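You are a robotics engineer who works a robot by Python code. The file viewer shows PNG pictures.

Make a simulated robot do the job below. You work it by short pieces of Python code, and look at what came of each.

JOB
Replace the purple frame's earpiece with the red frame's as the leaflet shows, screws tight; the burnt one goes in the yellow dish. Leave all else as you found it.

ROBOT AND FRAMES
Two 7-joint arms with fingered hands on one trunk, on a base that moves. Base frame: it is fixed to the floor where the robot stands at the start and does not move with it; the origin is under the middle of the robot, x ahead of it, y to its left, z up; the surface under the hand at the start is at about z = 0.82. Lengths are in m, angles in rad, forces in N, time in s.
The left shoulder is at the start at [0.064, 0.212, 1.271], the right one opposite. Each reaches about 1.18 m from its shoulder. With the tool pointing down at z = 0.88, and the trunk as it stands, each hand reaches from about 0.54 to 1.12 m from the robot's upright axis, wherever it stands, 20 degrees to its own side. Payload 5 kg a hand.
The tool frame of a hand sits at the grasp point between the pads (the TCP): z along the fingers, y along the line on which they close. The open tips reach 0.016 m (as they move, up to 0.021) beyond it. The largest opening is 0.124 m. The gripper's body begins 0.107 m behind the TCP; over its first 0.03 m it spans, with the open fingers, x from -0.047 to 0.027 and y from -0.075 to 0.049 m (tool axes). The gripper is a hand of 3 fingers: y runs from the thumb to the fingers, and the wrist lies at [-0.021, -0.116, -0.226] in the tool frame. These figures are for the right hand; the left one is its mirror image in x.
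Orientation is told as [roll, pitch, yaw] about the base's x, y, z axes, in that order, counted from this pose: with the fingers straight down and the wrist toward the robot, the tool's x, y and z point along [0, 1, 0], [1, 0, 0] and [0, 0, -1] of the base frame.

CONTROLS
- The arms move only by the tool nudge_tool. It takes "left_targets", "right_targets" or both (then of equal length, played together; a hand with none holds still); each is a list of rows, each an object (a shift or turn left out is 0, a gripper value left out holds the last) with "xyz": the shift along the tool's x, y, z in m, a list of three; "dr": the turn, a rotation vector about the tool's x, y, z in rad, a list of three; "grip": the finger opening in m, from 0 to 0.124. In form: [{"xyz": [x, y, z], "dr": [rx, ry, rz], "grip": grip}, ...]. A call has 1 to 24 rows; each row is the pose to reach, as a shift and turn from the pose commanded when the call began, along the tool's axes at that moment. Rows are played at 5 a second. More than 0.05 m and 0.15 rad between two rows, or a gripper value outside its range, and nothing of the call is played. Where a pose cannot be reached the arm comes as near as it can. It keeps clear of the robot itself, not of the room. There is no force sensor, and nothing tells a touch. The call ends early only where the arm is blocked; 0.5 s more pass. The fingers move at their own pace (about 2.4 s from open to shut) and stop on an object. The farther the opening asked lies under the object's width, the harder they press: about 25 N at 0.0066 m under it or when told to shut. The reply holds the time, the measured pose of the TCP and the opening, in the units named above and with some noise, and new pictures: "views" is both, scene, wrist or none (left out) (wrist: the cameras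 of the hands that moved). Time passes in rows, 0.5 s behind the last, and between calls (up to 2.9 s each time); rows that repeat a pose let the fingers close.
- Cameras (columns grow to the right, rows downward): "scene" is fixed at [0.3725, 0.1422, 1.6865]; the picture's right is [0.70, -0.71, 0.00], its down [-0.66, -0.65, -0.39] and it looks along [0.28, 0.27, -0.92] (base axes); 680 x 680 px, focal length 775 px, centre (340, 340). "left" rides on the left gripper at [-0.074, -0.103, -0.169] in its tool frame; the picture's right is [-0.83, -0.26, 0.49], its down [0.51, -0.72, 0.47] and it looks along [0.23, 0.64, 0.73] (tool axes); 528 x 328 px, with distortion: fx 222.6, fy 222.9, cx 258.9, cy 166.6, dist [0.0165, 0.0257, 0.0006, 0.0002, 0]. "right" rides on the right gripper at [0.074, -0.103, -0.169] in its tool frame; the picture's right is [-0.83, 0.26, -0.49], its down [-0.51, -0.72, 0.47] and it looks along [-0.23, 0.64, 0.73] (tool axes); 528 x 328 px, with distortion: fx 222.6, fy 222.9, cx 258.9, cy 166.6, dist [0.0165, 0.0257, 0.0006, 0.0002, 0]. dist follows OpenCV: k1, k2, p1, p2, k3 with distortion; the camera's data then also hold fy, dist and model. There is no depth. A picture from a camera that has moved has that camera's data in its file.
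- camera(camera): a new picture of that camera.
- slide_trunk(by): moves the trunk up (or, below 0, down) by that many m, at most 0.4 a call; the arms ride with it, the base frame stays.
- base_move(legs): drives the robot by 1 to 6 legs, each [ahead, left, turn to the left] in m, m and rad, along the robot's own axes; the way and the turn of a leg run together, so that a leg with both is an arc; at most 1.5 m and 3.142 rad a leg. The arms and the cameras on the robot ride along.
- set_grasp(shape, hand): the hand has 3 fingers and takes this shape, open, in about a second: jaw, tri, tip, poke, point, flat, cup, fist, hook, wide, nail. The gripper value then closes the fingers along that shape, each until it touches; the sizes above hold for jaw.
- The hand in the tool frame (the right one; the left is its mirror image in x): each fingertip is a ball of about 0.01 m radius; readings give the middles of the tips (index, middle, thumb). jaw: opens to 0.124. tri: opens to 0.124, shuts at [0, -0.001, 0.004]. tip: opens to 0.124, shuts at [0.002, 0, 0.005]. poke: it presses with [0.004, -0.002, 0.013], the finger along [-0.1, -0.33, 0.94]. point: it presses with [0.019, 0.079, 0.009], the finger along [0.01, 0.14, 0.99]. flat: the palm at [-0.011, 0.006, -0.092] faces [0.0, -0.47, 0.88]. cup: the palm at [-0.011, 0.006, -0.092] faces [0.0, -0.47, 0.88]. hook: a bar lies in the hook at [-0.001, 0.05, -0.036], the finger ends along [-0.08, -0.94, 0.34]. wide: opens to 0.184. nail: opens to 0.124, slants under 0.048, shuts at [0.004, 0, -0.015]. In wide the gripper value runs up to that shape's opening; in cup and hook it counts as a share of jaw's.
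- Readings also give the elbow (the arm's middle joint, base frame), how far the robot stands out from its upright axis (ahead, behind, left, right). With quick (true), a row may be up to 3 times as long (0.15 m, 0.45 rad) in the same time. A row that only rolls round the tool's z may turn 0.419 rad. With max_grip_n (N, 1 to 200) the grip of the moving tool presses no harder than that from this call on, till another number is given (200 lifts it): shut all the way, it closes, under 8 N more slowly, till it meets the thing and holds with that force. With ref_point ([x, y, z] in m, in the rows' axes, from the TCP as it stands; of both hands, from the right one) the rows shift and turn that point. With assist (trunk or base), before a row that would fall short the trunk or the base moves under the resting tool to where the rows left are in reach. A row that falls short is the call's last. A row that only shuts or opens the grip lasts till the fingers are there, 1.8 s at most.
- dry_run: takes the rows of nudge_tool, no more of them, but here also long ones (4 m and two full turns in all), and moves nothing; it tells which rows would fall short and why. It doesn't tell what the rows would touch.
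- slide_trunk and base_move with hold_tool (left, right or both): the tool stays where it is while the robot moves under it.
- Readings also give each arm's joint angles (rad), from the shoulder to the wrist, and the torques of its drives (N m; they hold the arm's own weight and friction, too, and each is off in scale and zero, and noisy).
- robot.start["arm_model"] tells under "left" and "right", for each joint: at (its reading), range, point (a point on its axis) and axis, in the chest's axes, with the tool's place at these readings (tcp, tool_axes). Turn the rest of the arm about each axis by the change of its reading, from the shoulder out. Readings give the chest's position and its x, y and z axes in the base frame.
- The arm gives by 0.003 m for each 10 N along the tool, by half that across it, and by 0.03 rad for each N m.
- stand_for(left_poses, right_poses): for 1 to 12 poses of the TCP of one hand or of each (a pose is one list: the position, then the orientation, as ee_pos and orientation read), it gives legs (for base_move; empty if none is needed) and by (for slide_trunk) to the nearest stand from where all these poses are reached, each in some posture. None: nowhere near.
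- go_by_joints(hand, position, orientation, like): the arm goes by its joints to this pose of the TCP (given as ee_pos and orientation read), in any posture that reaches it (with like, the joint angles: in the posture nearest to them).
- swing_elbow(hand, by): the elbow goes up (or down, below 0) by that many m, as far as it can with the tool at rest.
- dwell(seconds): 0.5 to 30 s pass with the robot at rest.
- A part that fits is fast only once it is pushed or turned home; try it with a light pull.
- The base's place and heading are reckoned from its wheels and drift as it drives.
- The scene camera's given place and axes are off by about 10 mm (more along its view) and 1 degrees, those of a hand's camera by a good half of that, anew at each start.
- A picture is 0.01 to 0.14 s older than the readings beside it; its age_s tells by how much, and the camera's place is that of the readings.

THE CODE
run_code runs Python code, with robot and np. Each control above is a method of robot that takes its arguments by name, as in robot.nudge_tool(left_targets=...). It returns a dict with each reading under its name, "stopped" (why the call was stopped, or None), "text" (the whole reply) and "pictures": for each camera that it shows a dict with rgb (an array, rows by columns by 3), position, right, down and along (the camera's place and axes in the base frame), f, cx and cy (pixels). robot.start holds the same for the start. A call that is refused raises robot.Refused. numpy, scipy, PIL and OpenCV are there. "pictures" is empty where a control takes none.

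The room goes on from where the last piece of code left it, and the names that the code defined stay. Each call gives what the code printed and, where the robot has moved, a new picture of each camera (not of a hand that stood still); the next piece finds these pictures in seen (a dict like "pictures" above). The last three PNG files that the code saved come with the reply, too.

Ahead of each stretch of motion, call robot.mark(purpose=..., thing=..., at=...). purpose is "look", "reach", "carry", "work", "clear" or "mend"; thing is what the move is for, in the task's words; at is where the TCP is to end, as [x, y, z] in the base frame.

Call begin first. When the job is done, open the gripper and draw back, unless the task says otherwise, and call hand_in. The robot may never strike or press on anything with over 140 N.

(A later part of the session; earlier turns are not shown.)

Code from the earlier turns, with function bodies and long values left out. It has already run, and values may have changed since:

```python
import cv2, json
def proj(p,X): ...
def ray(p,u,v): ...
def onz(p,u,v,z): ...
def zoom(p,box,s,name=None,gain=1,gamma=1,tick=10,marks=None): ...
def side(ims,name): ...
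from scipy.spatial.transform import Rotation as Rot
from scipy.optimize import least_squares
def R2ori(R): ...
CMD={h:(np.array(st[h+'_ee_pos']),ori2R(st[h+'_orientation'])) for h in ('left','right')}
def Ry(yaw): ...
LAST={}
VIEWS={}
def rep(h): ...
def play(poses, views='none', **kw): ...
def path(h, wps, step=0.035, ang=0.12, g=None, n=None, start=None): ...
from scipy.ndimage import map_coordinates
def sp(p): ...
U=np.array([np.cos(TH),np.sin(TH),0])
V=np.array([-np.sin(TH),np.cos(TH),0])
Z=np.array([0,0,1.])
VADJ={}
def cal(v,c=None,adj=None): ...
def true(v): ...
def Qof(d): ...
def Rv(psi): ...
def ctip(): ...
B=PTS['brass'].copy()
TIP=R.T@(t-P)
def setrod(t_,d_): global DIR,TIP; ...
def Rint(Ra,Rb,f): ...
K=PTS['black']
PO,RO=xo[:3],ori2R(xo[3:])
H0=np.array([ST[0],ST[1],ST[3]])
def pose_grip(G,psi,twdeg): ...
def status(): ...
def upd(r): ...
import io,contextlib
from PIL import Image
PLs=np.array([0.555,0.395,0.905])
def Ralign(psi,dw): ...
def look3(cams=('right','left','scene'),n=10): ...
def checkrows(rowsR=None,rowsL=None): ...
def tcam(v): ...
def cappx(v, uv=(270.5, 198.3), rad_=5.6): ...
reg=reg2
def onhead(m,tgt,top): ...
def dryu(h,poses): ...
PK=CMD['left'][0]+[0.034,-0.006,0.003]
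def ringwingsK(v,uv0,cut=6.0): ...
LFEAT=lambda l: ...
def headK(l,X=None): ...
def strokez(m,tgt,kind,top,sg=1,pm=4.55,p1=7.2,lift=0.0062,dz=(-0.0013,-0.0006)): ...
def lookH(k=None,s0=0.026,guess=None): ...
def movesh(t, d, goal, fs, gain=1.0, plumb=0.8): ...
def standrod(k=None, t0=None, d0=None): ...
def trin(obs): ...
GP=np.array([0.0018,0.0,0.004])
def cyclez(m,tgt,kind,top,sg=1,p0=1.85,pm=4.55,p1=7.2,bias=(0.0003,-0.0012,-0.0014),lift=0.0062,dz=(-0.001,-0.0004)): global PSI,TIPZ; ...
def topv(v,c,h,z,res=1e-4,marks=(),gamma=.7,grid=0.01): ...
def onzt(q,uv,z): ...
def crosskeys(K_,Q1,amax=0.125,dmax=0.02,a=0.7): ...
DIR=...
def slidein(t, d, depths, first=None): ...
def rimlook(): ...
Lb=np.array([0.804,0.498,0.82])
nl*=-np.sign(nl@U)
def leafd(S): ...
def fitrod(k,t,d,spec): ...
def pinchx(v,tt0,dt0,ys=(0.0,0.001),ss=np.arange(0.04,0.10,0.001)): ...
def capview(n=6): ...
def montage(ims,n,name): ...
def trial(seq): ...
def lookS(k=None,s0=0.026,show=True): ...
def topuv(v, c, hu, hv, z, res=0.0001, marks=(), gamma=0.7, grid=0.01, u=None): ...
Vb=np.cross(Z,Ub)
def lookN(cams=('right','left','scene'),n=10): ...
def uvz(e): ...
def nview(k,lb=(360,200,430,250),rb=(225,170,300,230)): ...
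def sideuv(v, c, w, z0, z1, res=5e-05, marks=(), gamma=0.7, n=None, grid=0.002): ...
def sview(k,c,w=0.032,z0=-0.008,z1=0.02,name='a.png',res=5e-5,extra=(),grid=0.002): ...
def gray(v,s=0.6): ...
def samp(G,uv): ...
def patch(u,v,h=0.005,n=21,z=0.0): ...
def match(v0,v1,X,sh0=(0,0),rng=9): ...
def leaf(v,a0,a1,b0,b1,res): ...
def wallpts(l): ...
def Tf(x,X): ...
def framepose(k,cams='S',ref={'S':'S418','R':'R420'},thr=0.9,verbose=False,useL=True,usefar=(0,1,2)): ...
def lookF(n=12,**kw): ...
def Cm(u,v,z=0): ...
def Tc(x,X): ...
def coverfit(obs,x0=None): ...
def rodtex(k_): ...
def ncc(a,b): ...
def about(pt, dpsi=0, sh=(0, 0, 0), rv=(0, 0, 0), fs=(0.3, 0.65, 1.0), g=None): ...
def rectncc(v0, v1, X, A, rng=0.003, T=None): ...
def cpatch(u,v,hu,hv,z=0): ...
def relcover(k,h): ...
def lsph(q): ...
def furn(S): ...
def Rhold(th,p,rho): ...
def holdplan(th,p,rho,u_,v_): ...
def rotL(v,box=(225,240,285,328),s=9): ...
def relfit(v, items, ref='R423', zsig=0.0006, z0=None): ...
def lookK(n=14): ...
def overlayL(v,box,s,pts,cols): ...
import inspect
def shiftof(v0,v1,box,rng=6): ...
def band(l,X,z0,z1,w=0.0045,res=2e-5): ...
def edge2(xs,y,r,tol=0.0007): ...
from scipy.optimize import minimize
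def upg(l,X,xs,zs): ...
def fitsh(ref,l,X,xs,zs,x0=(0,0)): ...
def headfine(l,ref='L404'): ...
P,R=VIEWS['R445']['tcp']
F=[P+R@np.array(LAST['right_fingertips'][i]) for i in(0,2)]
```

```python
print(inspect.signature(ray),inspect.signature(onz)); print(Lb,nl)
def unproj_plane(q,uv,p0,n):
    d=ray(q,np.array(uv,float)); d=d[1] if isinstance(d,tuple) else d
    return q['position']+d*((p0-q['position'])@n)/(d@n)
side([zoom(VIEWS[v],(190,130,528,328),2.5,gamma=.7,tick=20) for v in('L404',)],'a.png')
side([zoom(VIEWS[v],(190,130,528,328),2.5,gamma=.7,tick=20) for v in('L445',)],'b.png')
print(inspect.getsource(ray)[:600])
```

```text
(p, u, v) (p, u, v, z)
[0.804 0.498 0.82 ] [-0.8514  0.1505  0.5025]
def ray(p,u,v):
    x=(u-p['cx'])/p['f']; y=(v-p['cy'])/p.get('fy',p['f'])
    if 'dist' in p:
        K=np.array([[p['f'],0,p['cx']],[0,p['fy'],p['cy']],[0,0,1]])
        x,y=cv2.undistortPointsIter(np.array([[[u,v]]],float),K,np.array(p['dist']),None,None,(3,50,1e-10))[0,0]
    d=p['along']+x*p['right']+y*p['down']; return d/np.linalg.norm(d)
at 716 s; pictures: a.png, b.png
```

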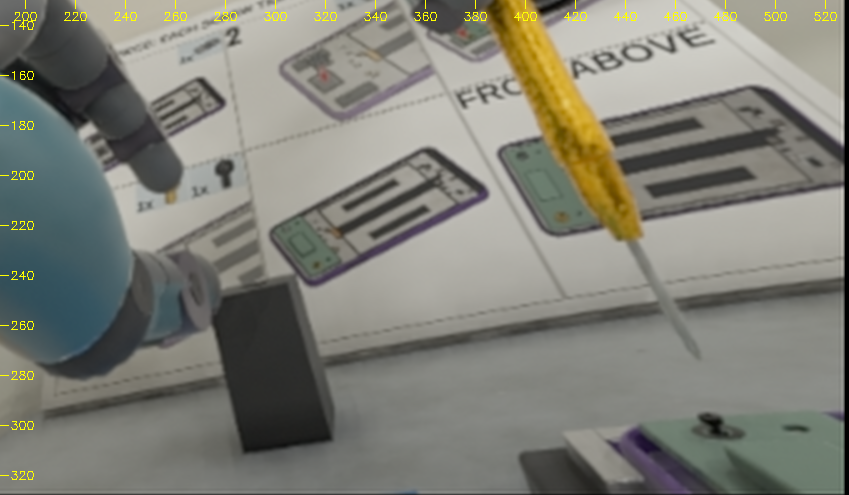

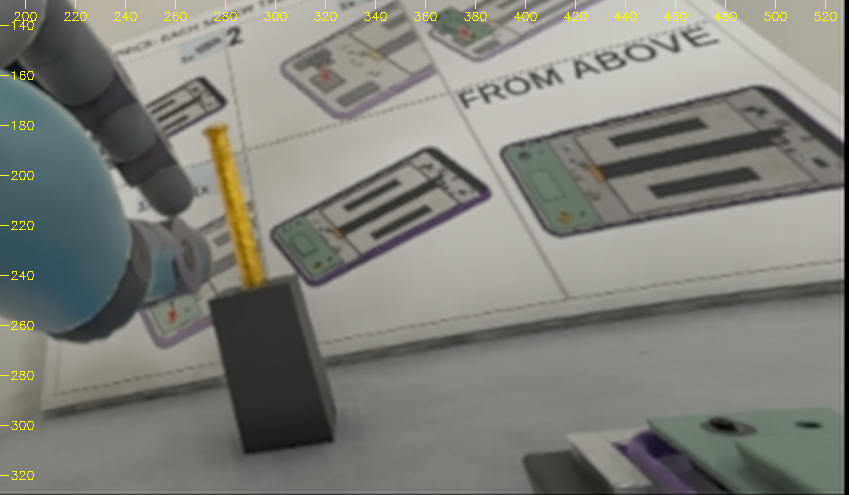

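```python
def unp(q,uv,p0,n): d=ray(q,*uv); return q['position']+d*((p0-q['position'])@n)/(d@n)
FEATS=[((446,136,482,160),Lb,nl),((485,165,520,205),Lb,nl),((300,215,330,246),Lb,nl),((350,186,388,215),Lb,nl),((305,145,345,178),Lb,nl),((445,190,495,215),Lb,nl),((268,136,292,172),Lb,nl),
 ((280,298,296,316),np.array([0,0,0.82]),Z),((314,296,330,312),np.array([0,0,0.82]),Z),((393,305,408,322),np.array([0,0,0.8327]),Z),((410,298,428,314),np.array([0,0,0.837]),Z),((426,319,446,327),np.array([0,0,0.837]),Z)]
def relpose(ref,v,feats=FEATS):
    q=cal(ref); X=[];Y=[]
    for box,p0,n in feats:
        c=np.array([box[0]+box[2],box[1]+box[3]])/2; s,cc=shiftof(ref,v,box,rng=4)
        if cc>0.95: X.append(unp(q,c,p0,n)); Y.append(c+s)
    X=np.array(X);Y=np.array(Y)
    def cam(a):
        p=dict(q); Ra=cv2.Rodrigues(np.array(a[3:],float))[0]; p['position']=q['position']+a[:3]
        for k_ in('right','down','along'): p[k_]=Ra@q[k_]
        return p
    s=least_squares(lambda a:(proj(cam(a),X)-Y).ravel()/0.05,np.zeros(6),x_scale=1e-3,loss='soft_l1'); print(v,len(X),'rms %.3f'%(np.sqrt((s.fun**2).mean())*0.05),np.round(s.x*1e3,2)); return cam(s.x)
q0=cal('L404')
for v in('L414','L445'):
    q1=relpose('L404',v)
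    for nm,box,z in(('frame corner',(434,301,444,313),0.8397),('wall',(444,312,458,326),0.8397),('ring',(466,301,490,308),0.8417),('head',(468,293,480,298),0.8445)):
        c=np.array([box[0]+box[2],box[1]+box[3]])/2; X=unp(q0,c,np.array([0,0,z]),Z); s,cc=shiftof('L404',v,box); d=c+s-proj(q1,X); J=np.array([proj(q1,X+e*1e-3)-proj(q1,X) for e in(Vb,Z)]).T
        print('  ',nm,cc,np.round(d,2),'V,z',np.round(np.linalg.solve(J,d),2))
```

```text
L414 12 rms 0.057 [-0.07 -0.11  0.21  0.52 -0.17  0.88]
   frame corner 0.989 [ 0.04 -0.11] V,z [-0.04  0.04]
   wall 0.953 [-0.18  0.01] V,z [ 0.06 -0.  ]
   ring 0.985 [0.22 0.08] V,z [-0.06 -0.03]
   head 0.994 [0.12 0.2 ] V,z [-0.   -0.08]
L445 12 rms 0.113 [ 1.18  0.2   0.02 -1.51 -0.17  1.2 ]
   frame corner 0.984 [0.56 0.15] V,z [-0.19 -0.07]
   wall 0.944 [0.3  0.21] V,z [-0.07 -0.08]
   ring 0.92 [ 0.23 -3.18] V,z [-0.63  1.11]
   head 0.976 [0.92 0.39] V,z [-0.24 -0.16]
at 716 s; pictures: none, as the robot has not moved
```

```python
for k in range(386,420):
    if 'R%d'%k in VIEWS:
        lg=VIEWS['R%d'%k]['log']; print(k,lg['t'],lg['right_ee_pos'],np.round(lg['right_orientation'],3),lg['right_finger_gap'],lg['right_fingertips'][0],lg['right_fingertips'][2],'L',lg['left_ee_pos'],'q',np.round(lg['right_joint angles'],2),np.round(VADJ.get('R%d'%k,np.zeros(6))[:3]*1e3,1))
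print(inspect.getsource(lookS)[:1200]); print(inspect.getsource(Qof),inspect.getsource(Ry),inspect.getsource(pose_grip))
print(PLs,H0)
```

```text
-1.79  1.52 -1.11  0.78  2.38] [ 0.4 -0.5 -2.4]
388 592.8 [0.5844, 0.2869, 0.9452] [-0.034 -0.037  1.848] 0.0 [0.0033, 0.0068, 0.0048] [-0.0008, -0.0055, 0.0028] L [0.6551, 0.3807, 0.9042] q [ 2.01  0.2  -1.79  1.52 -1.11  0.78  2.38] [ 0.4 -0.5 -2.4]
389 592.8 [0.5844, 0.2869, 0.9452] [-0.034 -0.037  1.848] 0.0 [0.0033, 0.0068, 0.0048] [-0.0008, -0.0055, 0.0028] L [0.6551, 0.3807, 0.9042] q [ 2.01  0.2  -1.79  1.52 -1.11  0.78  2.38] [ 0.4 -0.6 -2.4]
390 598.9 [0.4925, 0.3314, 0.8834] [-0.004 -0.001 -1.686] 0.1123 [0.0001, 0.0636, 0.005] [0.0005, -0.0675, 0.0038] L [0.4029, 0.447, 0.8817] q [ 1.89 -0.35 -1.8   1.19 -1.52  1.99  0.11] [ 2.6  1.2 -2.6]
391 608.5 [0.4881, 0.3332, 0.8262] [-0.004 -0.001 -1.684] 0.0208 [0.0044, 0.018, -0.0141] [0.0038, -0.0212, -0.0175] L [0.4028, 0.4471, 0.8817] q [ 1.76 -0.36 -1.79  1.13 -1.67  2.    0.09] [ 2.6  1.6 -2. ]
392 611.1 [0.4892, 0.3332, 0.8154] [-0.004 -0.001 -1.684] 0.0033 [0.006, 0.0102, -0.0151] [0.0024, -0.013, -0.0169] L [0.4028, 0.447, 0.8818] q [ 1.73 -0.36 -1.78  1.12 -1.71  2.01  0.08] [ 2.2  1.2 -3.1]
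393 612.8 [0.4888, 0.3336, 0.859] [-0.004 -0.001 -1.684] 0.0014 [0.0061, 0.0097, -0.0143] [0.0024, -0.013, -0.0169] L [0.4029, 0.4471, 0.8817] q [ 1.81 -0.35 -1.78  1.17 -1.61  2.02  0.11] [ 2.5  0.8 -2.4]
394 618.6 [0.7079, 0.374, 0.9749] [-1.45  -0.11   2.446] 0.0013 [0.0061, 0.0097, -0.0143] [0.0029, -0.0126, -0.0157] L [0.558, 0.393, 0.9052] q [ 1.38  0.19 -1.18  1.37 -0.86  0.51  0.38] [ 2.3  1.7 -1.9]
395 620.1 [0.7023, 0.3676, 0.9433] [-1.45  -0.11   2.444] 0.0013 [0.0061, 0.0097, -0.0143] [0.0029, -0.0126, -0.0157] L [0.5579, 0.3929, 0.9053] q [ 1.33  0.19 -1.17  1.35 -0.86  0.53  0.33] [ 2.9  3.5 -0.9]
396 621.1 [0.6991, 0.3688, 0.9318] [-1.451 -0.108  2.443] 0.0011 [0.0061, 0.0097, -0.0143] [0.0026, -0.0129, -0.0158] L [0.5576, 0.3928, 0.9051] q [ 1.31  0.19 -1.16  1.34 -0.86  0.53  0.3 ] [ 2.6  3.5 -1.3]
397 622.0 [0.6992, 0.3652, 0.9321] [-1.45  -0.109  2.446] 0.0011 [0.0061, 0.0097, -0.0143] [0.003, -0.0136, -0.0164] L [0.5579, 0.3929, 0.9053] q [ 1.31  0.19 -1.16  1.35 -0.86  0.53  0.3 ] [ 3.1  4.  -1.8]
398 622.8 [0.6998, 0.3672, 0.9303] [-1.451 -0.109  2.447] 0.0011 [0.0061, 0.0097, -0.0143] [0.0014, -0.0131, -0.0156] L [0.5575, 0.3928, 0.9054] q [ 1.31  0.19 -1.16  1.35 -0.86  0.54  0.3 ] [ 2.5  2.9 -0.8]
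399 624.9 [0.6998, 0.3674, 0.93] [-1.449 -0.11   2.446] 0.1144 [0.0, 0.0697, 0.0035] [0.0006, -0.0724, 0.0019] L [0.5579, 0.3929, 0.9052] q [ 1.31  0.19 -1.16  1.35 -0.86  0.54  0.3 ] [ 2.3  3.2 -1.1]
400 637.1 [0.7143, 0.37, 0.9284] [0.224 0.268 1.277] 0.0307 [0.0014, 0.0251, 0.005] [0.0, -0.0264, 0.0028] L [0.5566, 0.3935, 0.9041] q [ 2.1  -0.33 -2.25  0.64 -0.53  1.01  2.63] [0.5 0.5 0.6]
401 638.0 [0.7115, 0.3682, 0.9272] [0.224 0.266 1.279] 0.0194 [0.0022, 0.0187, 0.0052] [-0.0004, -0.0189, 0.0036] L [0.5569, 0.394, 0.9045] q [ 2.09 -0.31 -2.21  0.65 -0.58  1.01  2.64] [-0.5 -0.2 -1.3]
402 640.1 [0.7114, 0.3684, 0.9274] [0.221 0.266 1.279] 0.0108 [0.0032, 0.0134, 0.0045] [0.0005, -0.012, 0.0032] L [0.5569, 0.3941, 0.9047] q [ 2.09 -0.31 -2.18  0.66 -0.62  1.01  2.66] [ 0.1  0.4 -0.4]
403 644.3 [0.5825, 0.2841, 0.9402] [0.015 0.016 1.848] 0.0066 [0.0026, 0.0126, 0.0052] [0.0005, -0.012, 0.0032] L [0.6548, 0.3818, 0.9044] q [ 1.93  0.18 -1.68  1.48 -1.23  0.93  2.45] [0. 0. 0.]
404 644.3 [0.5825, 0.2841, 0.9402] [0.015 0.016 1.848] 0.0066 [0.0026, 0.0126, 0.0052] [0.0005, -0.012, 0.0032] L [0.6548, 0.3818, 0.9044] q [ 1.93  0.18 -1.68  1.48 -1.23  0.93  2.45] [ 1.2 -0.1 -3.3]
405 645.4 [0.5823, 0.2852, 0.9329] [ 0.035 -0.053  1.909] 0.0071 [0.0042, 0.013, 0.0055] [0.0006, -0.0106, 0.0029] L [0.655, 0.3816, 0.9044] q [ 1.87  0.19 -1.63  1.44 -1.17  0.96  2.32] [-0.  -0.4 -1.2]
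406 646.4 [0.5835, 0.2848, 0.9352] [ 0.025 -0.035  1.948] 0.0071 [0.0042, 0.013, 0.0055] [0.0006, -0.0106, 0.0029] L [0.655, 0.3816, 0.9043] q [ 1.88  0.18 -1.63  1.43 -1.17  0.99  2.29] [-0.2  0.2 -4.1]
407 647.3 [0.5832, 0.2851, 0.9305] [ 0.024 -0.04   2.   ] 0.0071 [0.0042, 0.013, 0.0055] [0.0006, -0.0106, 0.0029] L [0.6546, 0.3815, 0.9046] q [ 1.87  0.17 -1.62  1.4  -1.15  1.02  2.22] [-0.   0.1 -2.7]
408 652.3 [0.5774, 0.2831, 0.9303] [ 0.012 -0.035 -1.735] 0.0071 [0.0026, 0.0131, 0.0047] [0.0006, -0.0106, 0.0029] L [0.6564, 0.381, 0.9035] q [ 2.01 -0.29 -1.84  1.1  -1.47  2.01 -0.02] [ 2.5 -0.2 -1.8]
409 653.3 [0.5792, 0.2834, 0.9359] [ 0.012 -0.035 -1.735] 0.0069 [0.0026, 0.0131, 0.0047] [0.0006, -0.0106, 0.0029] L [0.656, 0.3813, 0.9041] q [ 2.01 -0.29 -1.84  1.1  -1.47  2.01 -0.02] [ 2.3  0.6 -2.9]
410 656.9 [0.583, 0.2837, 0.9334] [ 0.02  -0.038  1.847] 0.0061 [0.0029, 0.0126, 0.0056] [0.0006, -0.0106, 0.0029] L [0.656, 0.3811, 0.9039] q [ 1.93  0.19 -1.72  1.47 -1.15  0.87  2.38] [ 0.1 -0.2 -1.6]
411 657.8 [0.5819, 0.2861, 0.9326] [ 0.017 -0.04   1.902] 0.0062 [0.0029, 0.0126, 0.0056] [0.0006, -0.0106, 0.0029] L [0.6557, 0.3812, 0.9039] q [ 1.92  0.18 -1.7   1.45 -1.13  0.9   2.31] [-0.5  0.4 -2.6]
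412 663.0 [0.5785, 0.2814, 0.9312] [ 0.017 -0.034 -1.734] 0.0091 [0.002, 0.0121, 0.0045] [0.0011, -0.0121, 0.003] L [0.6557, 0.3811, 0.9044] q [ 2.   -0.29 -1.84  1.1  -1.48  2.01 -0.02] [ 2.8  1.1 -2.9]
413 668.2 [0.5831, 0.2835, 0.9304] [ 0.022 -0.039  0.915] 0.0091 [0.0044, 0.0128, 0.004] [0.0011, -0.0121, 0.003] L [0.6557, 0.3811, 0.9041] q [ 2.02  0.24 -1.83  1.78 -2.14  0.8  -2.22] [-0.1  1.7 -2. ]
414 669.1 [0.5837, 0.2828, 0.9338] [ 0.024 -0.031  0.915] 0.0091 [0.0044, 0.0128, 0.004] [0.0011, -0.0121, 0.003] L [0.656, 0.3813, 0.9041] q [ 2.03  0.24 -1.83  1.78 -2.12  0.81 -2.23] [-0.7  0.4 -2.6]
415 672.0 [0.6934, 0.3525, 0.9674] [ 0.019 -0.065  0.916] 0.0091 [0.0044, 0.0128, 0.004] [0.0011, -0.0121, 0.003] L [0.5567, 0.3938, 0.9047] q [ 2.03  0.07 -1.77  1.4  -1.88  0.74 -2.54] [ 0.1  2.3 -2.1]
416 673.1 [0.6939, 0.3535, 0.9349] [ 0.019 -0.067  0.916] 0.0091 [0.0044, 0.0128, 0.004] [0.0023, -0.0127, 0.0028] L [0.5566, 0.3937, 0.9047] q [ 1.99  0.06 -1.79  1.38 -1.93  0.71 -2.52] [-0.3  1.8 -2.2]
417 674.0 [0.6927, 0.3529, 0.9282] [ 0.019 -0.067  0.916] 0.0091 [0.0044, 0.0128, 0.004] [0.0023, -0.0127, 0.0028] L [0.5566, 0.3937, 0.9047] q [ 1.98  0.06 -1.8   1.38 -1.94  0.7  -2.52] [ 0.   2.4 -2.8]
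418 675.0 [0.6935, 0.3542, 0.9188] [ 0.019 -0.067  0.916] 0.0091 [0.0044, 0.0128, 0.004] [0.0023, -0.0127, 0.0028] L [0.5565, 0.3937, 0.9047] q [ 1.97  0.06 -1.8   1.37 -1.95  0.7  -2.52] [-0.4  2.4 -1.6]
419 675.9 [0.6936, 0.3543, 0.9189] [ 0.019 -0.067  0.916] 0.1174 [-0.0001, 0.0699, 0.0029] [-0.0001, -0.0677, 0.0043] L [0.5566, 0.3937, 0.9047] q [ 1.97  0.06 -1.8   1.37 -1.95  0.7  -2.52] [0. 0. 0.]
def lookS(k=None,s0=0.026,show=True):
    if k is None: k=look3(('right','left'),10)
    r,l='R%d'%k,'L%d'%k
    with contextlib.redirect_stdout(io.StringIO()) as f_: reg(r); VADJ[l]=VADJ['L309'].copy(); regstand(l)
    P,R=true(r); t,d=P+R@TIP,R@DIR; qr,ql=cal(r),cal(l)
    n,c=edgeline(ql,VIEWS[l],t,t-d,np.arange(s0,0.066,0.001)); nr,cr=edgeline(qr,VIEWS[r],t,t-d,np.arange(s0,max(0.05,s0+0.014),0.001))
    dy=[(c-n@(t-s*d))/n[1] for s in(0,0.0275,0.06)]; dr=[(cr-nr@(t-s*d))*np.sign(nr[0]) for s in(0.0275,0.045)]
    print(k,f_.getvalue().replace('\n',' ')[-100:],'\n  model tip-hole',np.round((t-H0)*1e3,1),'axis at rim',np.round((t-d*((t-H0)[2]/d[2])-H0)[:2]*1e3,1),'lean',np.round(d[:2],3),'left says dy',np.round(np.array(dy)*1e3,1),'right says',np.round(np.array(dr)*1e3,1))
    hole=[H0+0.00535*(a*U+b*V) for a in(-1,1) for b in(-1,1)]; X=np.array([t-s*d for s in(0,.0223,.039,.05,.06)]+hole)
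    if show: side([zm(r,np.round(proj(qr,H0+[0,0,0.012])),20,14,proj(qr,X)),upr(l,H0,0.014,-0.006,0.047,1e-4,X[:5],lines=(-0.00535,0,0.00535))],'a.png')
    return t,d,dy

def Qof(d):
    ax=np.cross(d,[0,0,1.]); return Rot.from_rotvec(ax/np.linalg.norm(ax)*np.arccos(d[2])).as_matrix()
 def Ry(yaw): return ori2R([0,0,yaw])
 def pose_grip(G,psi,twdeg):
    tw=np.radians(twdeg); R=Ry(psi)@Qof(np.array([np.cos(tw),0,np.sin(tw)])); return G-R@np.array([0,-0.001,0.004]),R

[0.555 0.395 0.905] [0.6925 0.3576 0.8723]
at 716 s; pictures: none, as the robot has not moved
```

```python
t0,d0,_,_=standrod(419,t0=H0-[0,0,0.046])
PR0,RR0=CMD['right']; PL0,RL0=CMD['left']
rowsL=path('left',[(PLs,RO)],n=8)
Gd=t0-0.083*d0; R72=Ry(7.2); Pov=Gd-R72@GP+[0,0,0.058]
rowsR=path('right',[(PR0+[0.03,0.005,0.012],Rint(RR0,R72,0.4)),(Pov,R72)],n=8)
checkrows(rowsR,rowsL); print(Pov,dryu('right',rowsR))
```

```text
Traceback (most recent call last):
  File "code41", line 15, in auto
    out[k]=(uv,symm(q,u0,PTS[k][2],*f[1:],rect=len(f)==3))
               ~~~~^^^^^^^^^^^^^^^^^^^^^^^^^^^^^^^^^^^^^^
  File "code8", line 22, in symm
    s=least_squares(f,[0,0],diff_step=None,x_scale=1,loss='soft_l1',f_scale=10)
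  File "code8", line 20, in f
    d=samp(p,c+D)-samp(p,c-D)
      ~~~~^^^^^^^
  File "code408", line 4, in samp
    def samp(G,uv): return map_coordinates(G,[uv[...,1],uv[...,0]],order=1,mode='nearest')
                           ~~~~~~~~~~~~~~~^^^^^^^^^^^^^^^^^^^^^^^^^^^^^^^^^^^^^^^^^^^^^^^^
RuntimeError: input and output rank must be > 0
at 716 s; pictures: none, as the robot has not moved
```

```python
def samp(p,X):
    if isinstance(p,dict):
        uv=proj(p,X); return np.stack([map_coordinates(s,[uv[...,1],uv[...,0]],order=3,prefilter=False,mode='nearest') for s in sp(p)],-1)
    return map_coordinates(p,[X[...,1],X[...,0]],order=1,mode='nearest')
print(type(sp),type(U),U,V)
t0,d0,_,_=standrod(419,t0=H0-[0,0,0.046])
PR0,RR0=CMD['right']; PL0,RL0=CMD['left']
rowsL=path('left',[(PLs,RO)],n=8)
Gd=t0-0.083*d0; R72=Ry(7.2); Pov=Gd-R72@GP+[0,0,0.058]
rowsR=path('right',[(PR0+[0.03,0.005,0.012],Rint(RR0,R72,0.4)),(Pov,R72)],n=8)
checkrows(rowsR,rowsL); print(Pov,dryu('right',rowsR))
```

```text
<class 'function'> <class 'numpy.ndarray'> [ 0.9847 -0.1741  0.    ] [0.1741 0.9847 0.    ]
Traceback (most recent call last):
  File "code461", line 6, in <module>
    t0,d0,_,_=standrod(419,t0=H0-[0,0,0.046])
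              ~~~~~~~~^^^^^^^^^^^^^^^^^^^^^^^
  File "code338", line 15, in standrod
    t=H0-[0,0,0.0386] if t0 is None else t0; d=-Z if d0 is None else d0; qr,ql,qs=cal(r),cal(l),cal(sc)
                                                                                                ~~~^^^^
  File "code9", line 8, in cal
    p=VIEWS[v] if isinstance(v,str) else v
      ~~~~~^^^
KeyError: 'S419'
at 716 s; pictures: none, as the robot has not moved
```

```python
VIEWS['S419']=VIEWS['S420'] if 'S420' in VIEWS else VIEWS['S445']
t0,d0,_,_=standrod(419,t0=H0-[0,0,0.046])
PR0,RR0=CMD['right']; PL0,RL0=CMD['left']
rowsL=path('left',[(PLs,RO)],n=8)
Gd=t0-0.083*d0; R72=Ry(7.2); Pov=Gd-R72@GP+[0,0,0.058]
rowsR=path('right',[(PR0+[0.03,0.005,0.012],Rint(RR0,R72,0.4)),(Pov,R72)],n=8)
checkrows(rowsR,rowsL); print(Pov,dryu('right',rowsR))
```

```text
419 tip-hole [  0.3   0.5 -45.9] lean [0.019 0.018] tool tip [ 0.3 -4.5 90.9] at pinch [ 2.2  -0.93] res [[0.1, -0.4, 0.3], [-0.0, 0.3, -0.0]] [-0.5  1.9 -1.9]
hands 0.048 room R [0.106 0.319 0.142] L [0.048 0.585 0.033] err 0.000 0.000 end R [ 2.14  0.01 -1.89  1.35 -1.72  0.71 -2.56  1.31] L [-0.01  0.6   0.15  2.04  0.42  0.24  0.42  0.89]
[0.6927 0.3555 0.9714] every row is in reach
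at 716 s; pictures: scene, a.png
```

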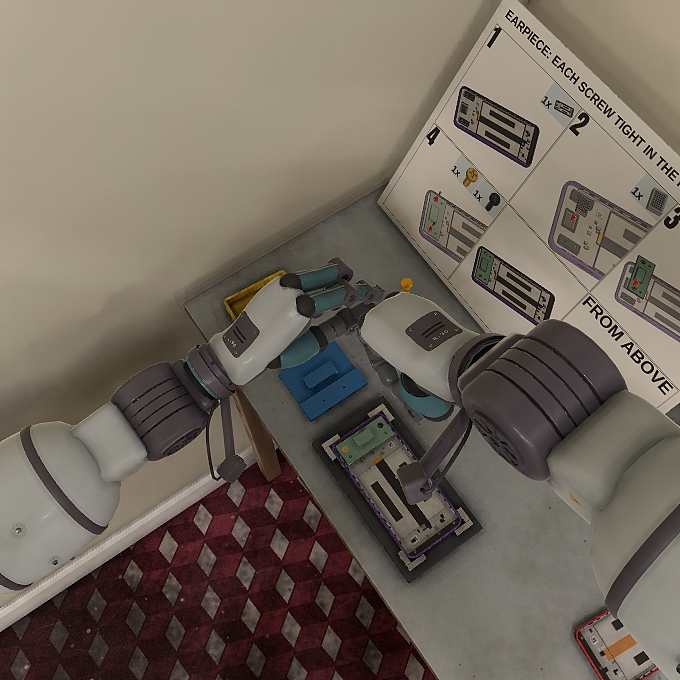

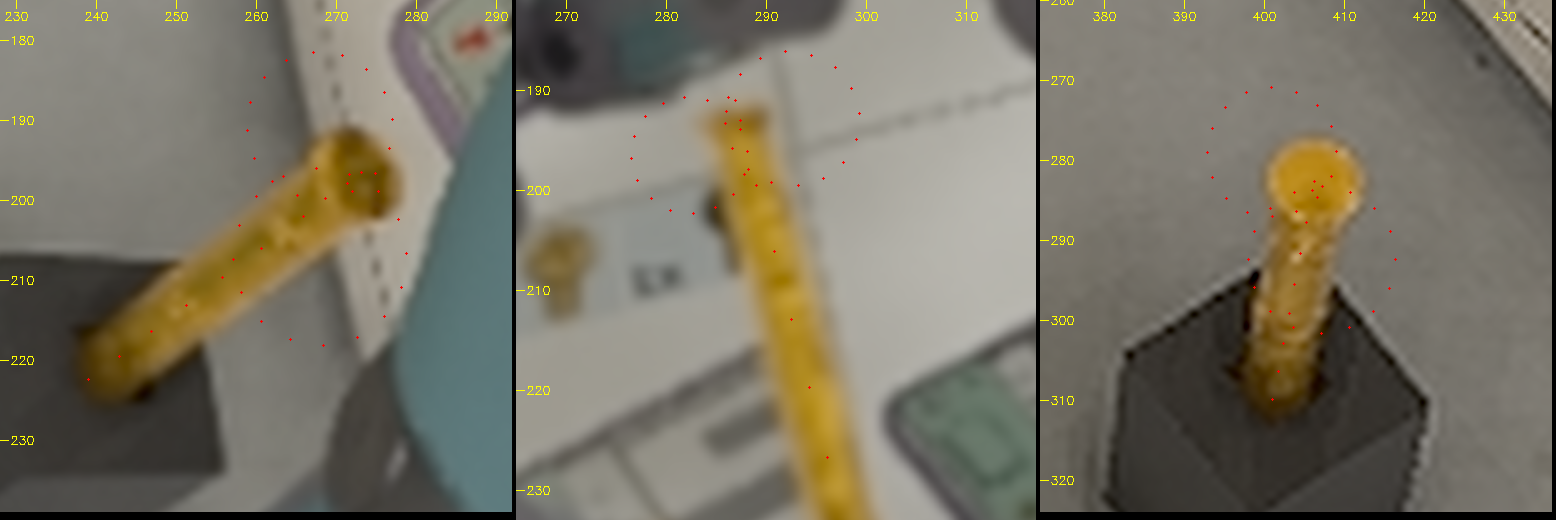

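```python
RG=Ralign(7.2,DIR,d0) if False else None
RG=Rv(7.2); w=np.cross(RG@DIR,d0); RG=Rot.from_rotvec(w).as_matrix()@RG; print(np.round(R2ori(RG),3))
bias0=np.array([0.0003,0.0003,-0.0015]); Pg=t0-0.082*d0-RG@np.array([0.0016,0,0.004])-bias0; print(Pg)
Pov=Pg-0.056*d0
rowsR=path('right',[(PR0+[0.03,0.005,0.012],Rint(RR0,RG,0.4)),(Pov,RG)],n=8)
if checkrows(rowsR,rowsL)>0.02:
    robot.mark(purpose='reach',thing='screwdriver',at=[float(x) for x in Pg])
    r=play({'right':rowsR,'left':rowsL})
    r=upd(robot.set_grasp(shape='tip',hand='right')); print(r['stopped'],LAST['right_finger_gap'])
    rows=[(Pov+(Pg-Pov)*f,RG,g) for f,g in zip((0.05,0.15,0.3,0.48,0.66,0.82,0.94,1,1),(0.1,0.085,0.07,0.058,0.046,0.036,0.032,0.032,0.032))]
    r=play({'right':rows},max_grip_n=5); rep('right')
    t,d,tt,dt=standrod(t0=t0,d0=d0); print(LAST['right_fingertips'],LAST['right_finger_gap'])
```

```text
[ 0.011 -0.093  0.917]
[0.6921 0.355  0.9138]
hands 0.049 room R [0.112 0.319 0.142] L [0.048 0.585 0.033] err 0.000 0.000 end R [ 2.12  0.06 -1.89  1.43 -1.87  0.64 -2.44  1.3 ] L [-0.01  0.6   0.15  2.04  0.42  0.24  0.42  0.89]
None 0.1168
right t 721.6 pos [0.6946 0.3542 0.913 ] ori [0.022, -0.091, 0.917] err mm [ 2.5 -0.8 -0.8] rot mrad [5. 9. 1.] gap 0.0339 elbow [0.4934, -0.1648, 1.2653] 
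   q [2.037, 0.045, -1.908, 1.381, -1.936, 0.599, -2.436] tau [46.27, 1.33, 18.26, -2.58, -0.23, -0.98, 0.38] stopped None
code79:10: RankWarning: Polyfit may be poorly conditioned
  ok=w.sum(1)>2; c=np.polyfit(ss[ok],(w*tt).sum(1)[ok]/w.sum(1)[ok],1); ss=ss[ok]
446 tip-hole [ 13.   -0.6 -43.6] lean [0.321 0.004] tool tip [-9.6  0.1 81.8] at pinch [12.38 -9.06] res [[0.6, -0.8, 0.3], [0.2, -4.6, 0.1]] [-0.   1.8 -3.2]
[[0.0024, 0.0246, 0.0048], [-0.0128, -0.005, -0.0579], [0.0005, -0.027, 0.0022]] 0.0339
at 722 s; pictures: scene, right, left, a.png
```

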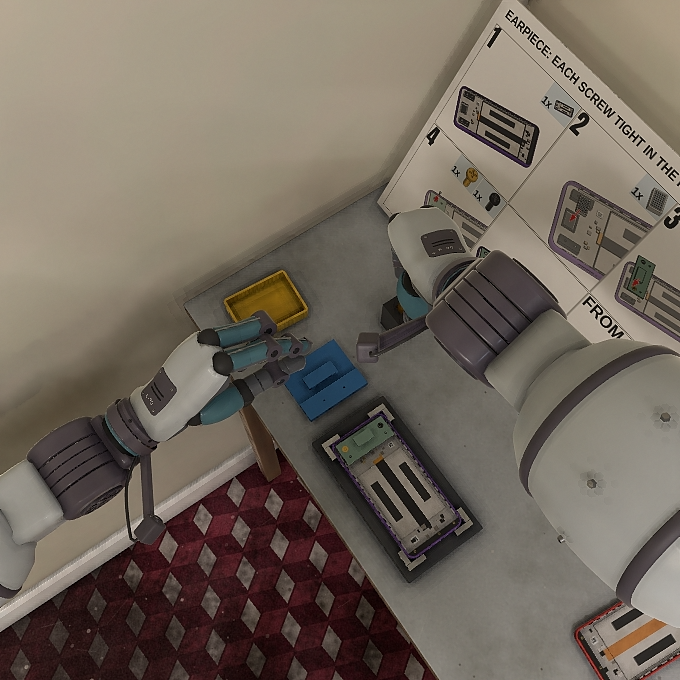

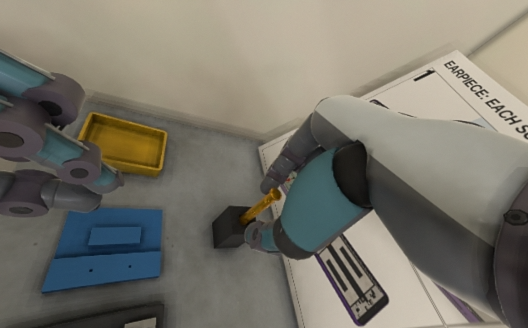

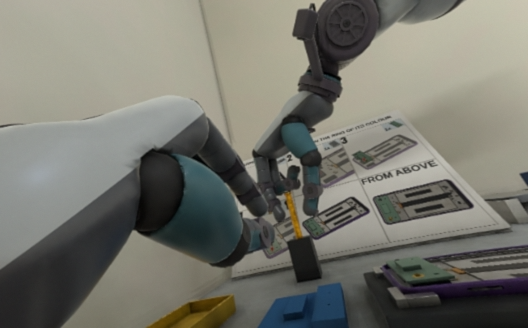

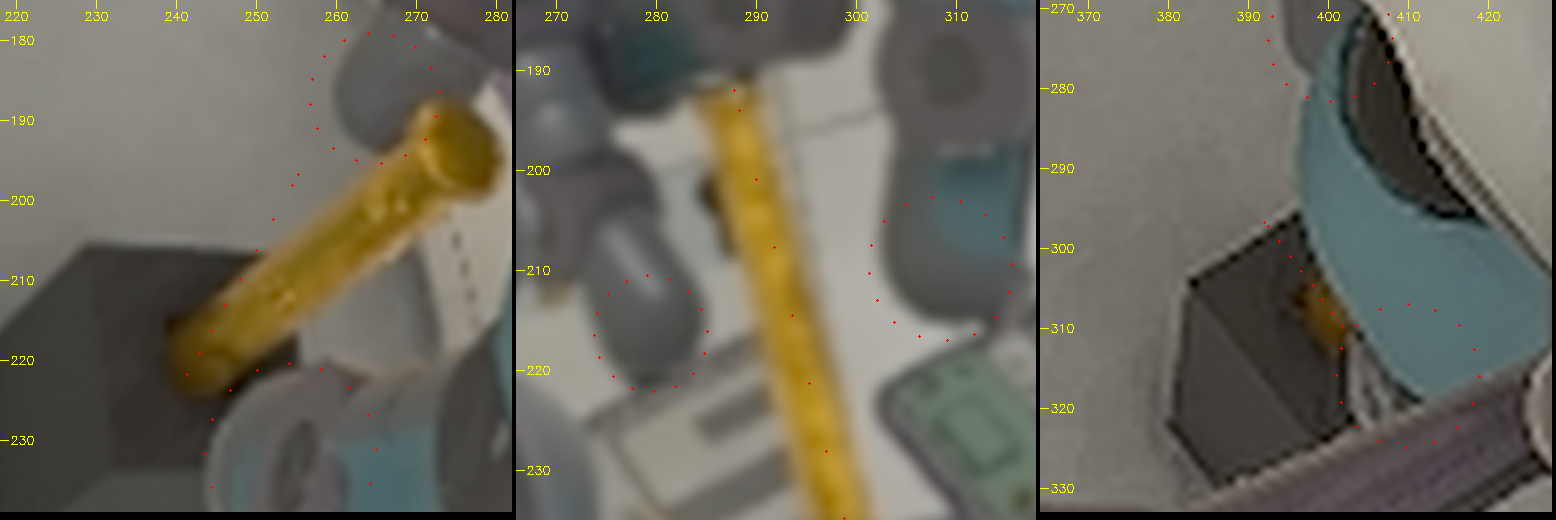

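```python
def inpinch(k):
    P,R=true('R%d'%k); tt,dt=R.T@(t0-P),R.T@d0; g=tt+dt*(0.004-tt[2])/dt[2]
    print(k,'tool tip',np.round(tt*1e3,1),'dir',np.round(dt,3),'at pinch',np.round(g[:2]*1e3,2),'pinchx',pinchx('R%d'%k,tt,dt,ys=(g[1],g[1]+0.001),ss=np.arange(0.05,0.10,0.001)),'true-cmd',np.round((P-CMD['right'][0])*1e3,1)); return tt,dt,g
tt,dt,g=inpinch(446)
for k in (401,402,404,414,418): print(k,np.round(cappx('R%d'%k),1) if False else '')
side([zoom(VIEWS['R%d'%k],(240,175,290,230),7,gamma=.7,tick=10,marks=proj(tcam('R%d'%k),GP)) for k in(401,402,418,446)],'a.png')
```

```text
446 tool tip [ 1.1 -6.9 83.8] dir [-0.022 -0.064  0.998] at pinch [ 2.87 -1.76] pinchx [2.98, 2.39] true-cmd [ 2.4  0.9 -3.4]
401 
402 
404 
414 
418
at 722 s; pictures: a.png
```

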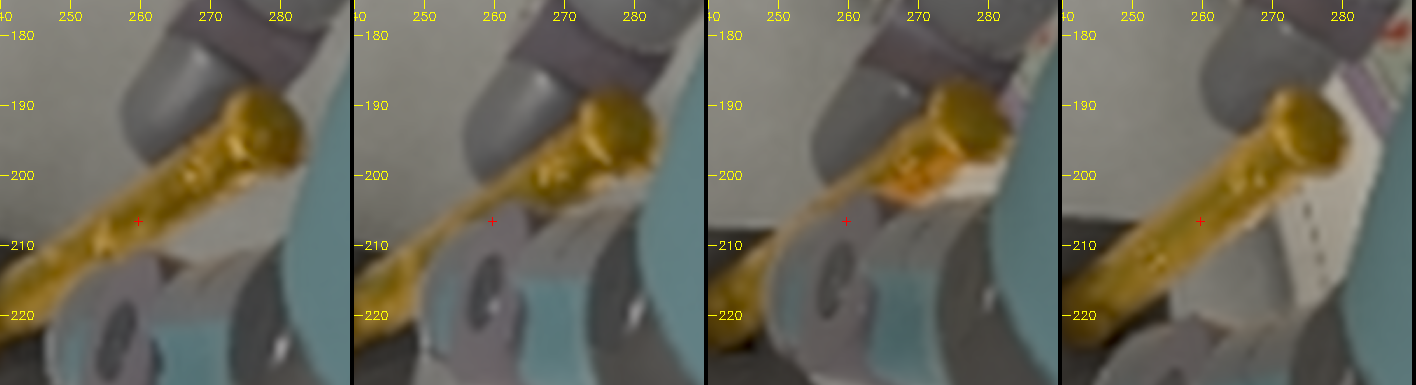

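```python
P0,R0_=CMD['right']; sh=R0_@np.array([0.0014,-0.0018,-0.0014])
r=play({'right':[(P0+sh*f,R0_,g_) for f,g_ in zip((0.5,1,1),(0.026,0.02,0.02))]})
k=look3(('right','left'),10)
with contextlib.redirect_stdout(io.StringIO()): reg('R%d'%k)
tt,dt,g=inpinch(k); print(LAST['right_fingertips'],LAST['right_finger_gap'])
side([zoom(VIEWS['R%d'%k_],(240,175,290,230),7,gamma=.7,tick=10,marks=proj(tcam('R%d'%k_),GP)) for k_ in(401,k)],'a.png')
```

```text
447 tool tip [ 0.3 -5.  87.8] dir [-0.022 -0.065  0.998] at pinch [2.15 0.44] pinchx [1.87, 1.29] true-cmd [ 2.7  0.3 -0.8]
[[0.0028, 0.02, 0.0049], [-0.0128, -0.005, -0.0579], [-0.0004, -0.0195, 0.0035]] 0.0232
at 723 s; pictures: scene, right, a.png
```

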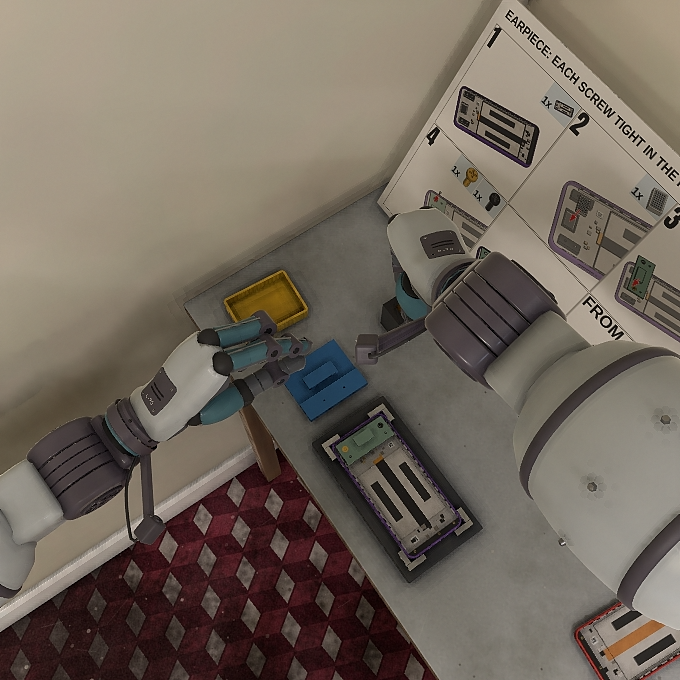

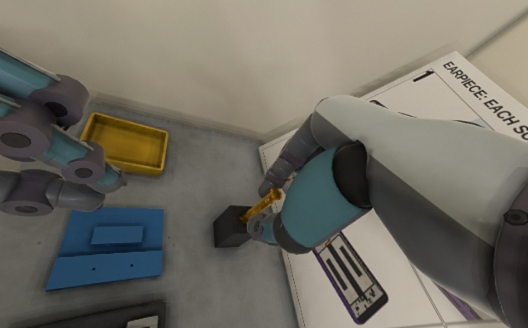

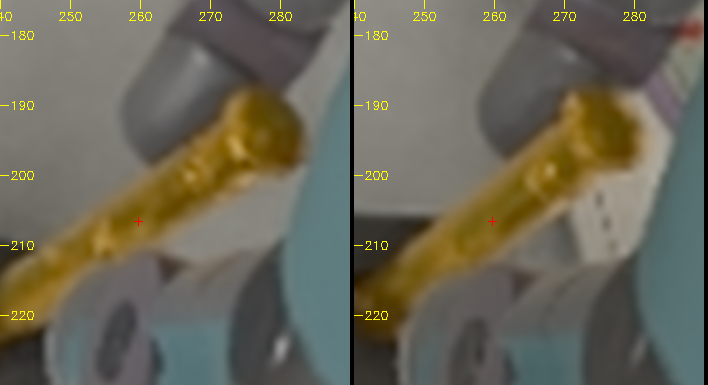

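```python
P0,R0_=CMD['right']
r=play({'right':[(P0,R0_,0.0)]},max_grip_n=5); print(LAST['right_fingertips'],LAST['right_finger_gap'])
r=play({'right':[(P0,R0_,0.0)]},max_grip_n=11); print(LAST['right_fingertips'],LAST['right_finger_gap'])
k=look3(('right','left'),10)
with contextlib.redirect_stdout(io.StringIO()): reg('R%d'%k)
tt,dt,g=inpinch(k)
side([zoom(VIEWS['R%d'%k_],(240,175,290,230),7,gamma=.7,tick=10,marks=proj(tcam('R%d'%k_),GP)) for k_ in(402,k-1,k)]+[zoom(VIEWS['L%d'%k],(270,185,320,240),7,gamma=.7)],'a.png')
```

```text
[[0.003, 0.0122, 0.0067], [-0.0133, -0.0041, -0.0646], [0.0003, -0.0124, 0.0035]] 0.0019
[[0.003, 0.0122, 0.0067], [-0.0122, -0.0028, -0.0698], [0.0001, -0.0117, 0.003]] 0.0019
448 tool tip [ 0.1 -5.3 86.2] dir [-0.021 -0.064  0.998] at pinch [1.81 0.05] pinchx [1.93, 1.37] true-cmd [ 2.7  0.8 -2.4]
at 725 s; pictures: scene, right, a.png
```

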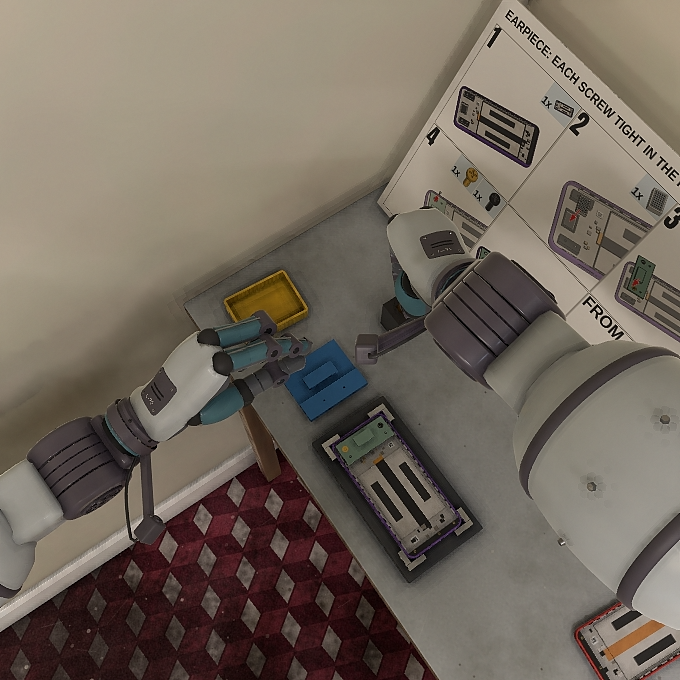

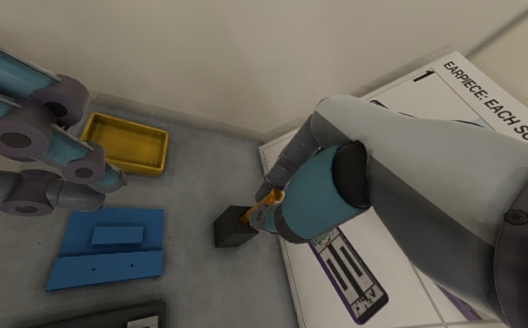

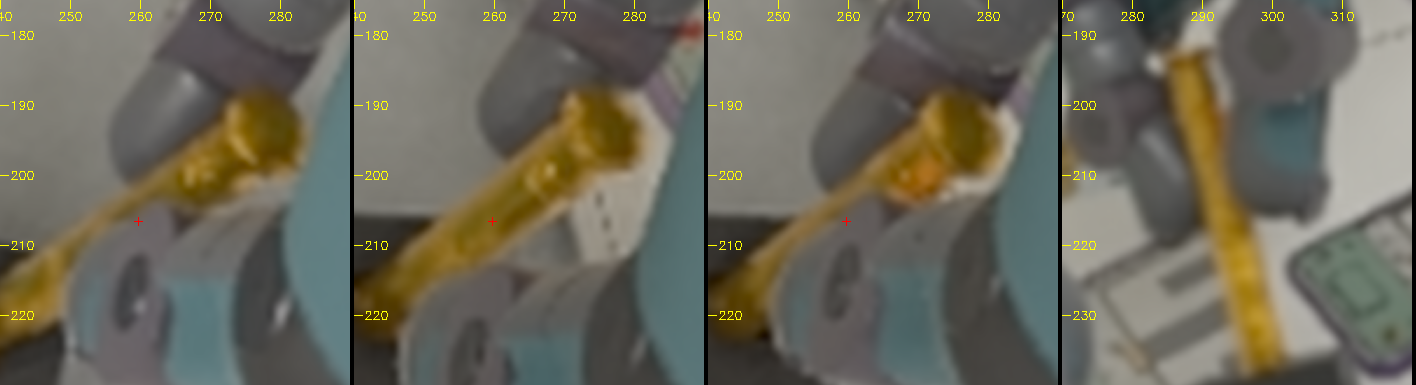

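```python
setrod(tt,dt); TIPZ=TIP.copy(); P0,R0_=CMD['right']; c0=ctip()
up=[(P0-d0*s,R0_,None) for s in(0.002,0.007,0.016,0.03,0.045,0.058,0.068)]
# carry with unwinding 7.2 -> 4.4
cs=c0-d0*0.068; ce=K+[0,0,0.012]-np.array([0.001,-0.001,-0.0015]); N=17; i=np.arange(1,N+1); w=np.minimum(1,np.minimum(i/3,(N+1-i)/3.5)); f=np.cumsum(w)/w.sum()
psiE=4.3; car=[]
for x in f:
    e=min(1,x*1.5); e=e*e*(3-2*e); p=cs+(ce-cs)*e; p[2]=cs[2]+0.004*np.sin(np.pi*min(1,x*2))+(ce[2]-cs[2])*np.clip((x-0.35)/0.65,0,1)**1.0
    Rr=Rint(R0_,Rv(7.2),min(1,x*3))@Rv(7.2).T@Rv(7.2+(psiE-7.2)*x); car.append((p-Rr@TIP,Rr,None))
rowsR=up+car; PL0,RL0=CMD['left']
rl=path('left',[(PK+[-0.0012,0,0],RO)],n=9); rowsL=[(PL0,RL0,None)]*(len(rowsR)-9)+rl
checkrows(rowsR,rowsL); print(np.round([r_[0]+r_[1]@TIP for r_ in rowsR],3).tolist()); print(max(Rot.from_matrix(a[1]@b[1].T).magnitude() for a,b in zip(rowsR[1:],rowsR[:-1])))
```

```text
hands 0.031 room R [0.057 0.321 0.094] L [0.048 0.587 0.033] err 0.009 0.000 end R [ 2.05 -0.35 -1.92  0.97 -1.25  2.    0.14  1.27] L [0.25 0.59 0.02 1.89 0.41 0.19 0.41 0.87]
[[0.691, 0.357, 0.831], [0.691, 0.357, 0.836], [0.69, 0.357, 0.845], [0.69, 0.357, 0.859], [0.69, 0.356, 0.874], [0.69, 0.356, 0.887], [0.689, 0.356, 0.897], [0.689, 0.356, 0.897], [0.686, 0.354, 0.898], [0.678, 0.348, 0.9], [0.665, 0.34, 0.901], [0.65, 0.33, 0.901], [0.633, 0.319, 0.9], [0.617, 0.309, 0.895], [0.602, 0.299, 0.889], [0.59, 0.291, 0.884], [0.582, 0.287, 0.88], [0.58, 0.285, 0.876], [0.58, 0.285, 0.871], [0.58, 0.285, 0.867], [0.58, 0.285, 0.863], [0.58, 0.285, 0.859], [0.58, 0.285, 0.856], [0.58, 0.285, 0.855]]
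0.19712034559990438
at 725 s; pictures: none, as the robot has not moved
```

```python
robot.mark(purpose='carry',thing='screwdriver',at=[float(x) for x in rowsR[-1][0]])
r=play({'right':[x[:2]+(0.0,) for x in rowsR],'left':rowsL},quick=True,max_grip_n=16); PSI=psiE; status()
k=look3(('right','left'),12); print(LAST['right_fingertips'])
side([zoom(VIEWS['R%d'%k],(200,170,300,250),6,gamma=.7,tick=10,marks=proj(tcam('R%d'%k),np.array([GP,TIP]))),zoom(VIEWS['L%d'%k],(400,220,528,328),6,gamma=.7)],'a.png')
```

```text
t 730.1 base [-0.0519, 0.0263, 0.003] out [0.771, 0.26, 0.563, 0.296] chest [-0.005, 0.0297, 1.2723] pitch 0.43 travel [-0.457, 0.106] None
  left [0.6547, 0.3814, 0.9036] [-0.548, -1.136, 0.254] q [0.253, 0.59, 0.01, 1.883, 0.407, 0.182, 0.412] el [-0.0283, 0.5089, 0.8691] [0.051 0.585 0.032 0.073 0.782]
  right [0.58, 0.2849, 0.9411] [0.02, -0.062, -1.986] q [2.033, -0.342, -1.902, 0.967, -1.279, 2.012, 0.136] el [0.4523, 0.0116, 1.2667] [0.06  0.32  0.116 0.177 0.941]
[[0.0036, 0.011, 0.0058], [-0.012, -0.003, -0.0709], [0.0013, -0.0121, 0.0038]]
at 730 s; pictures: scene, right, left, a.png
```

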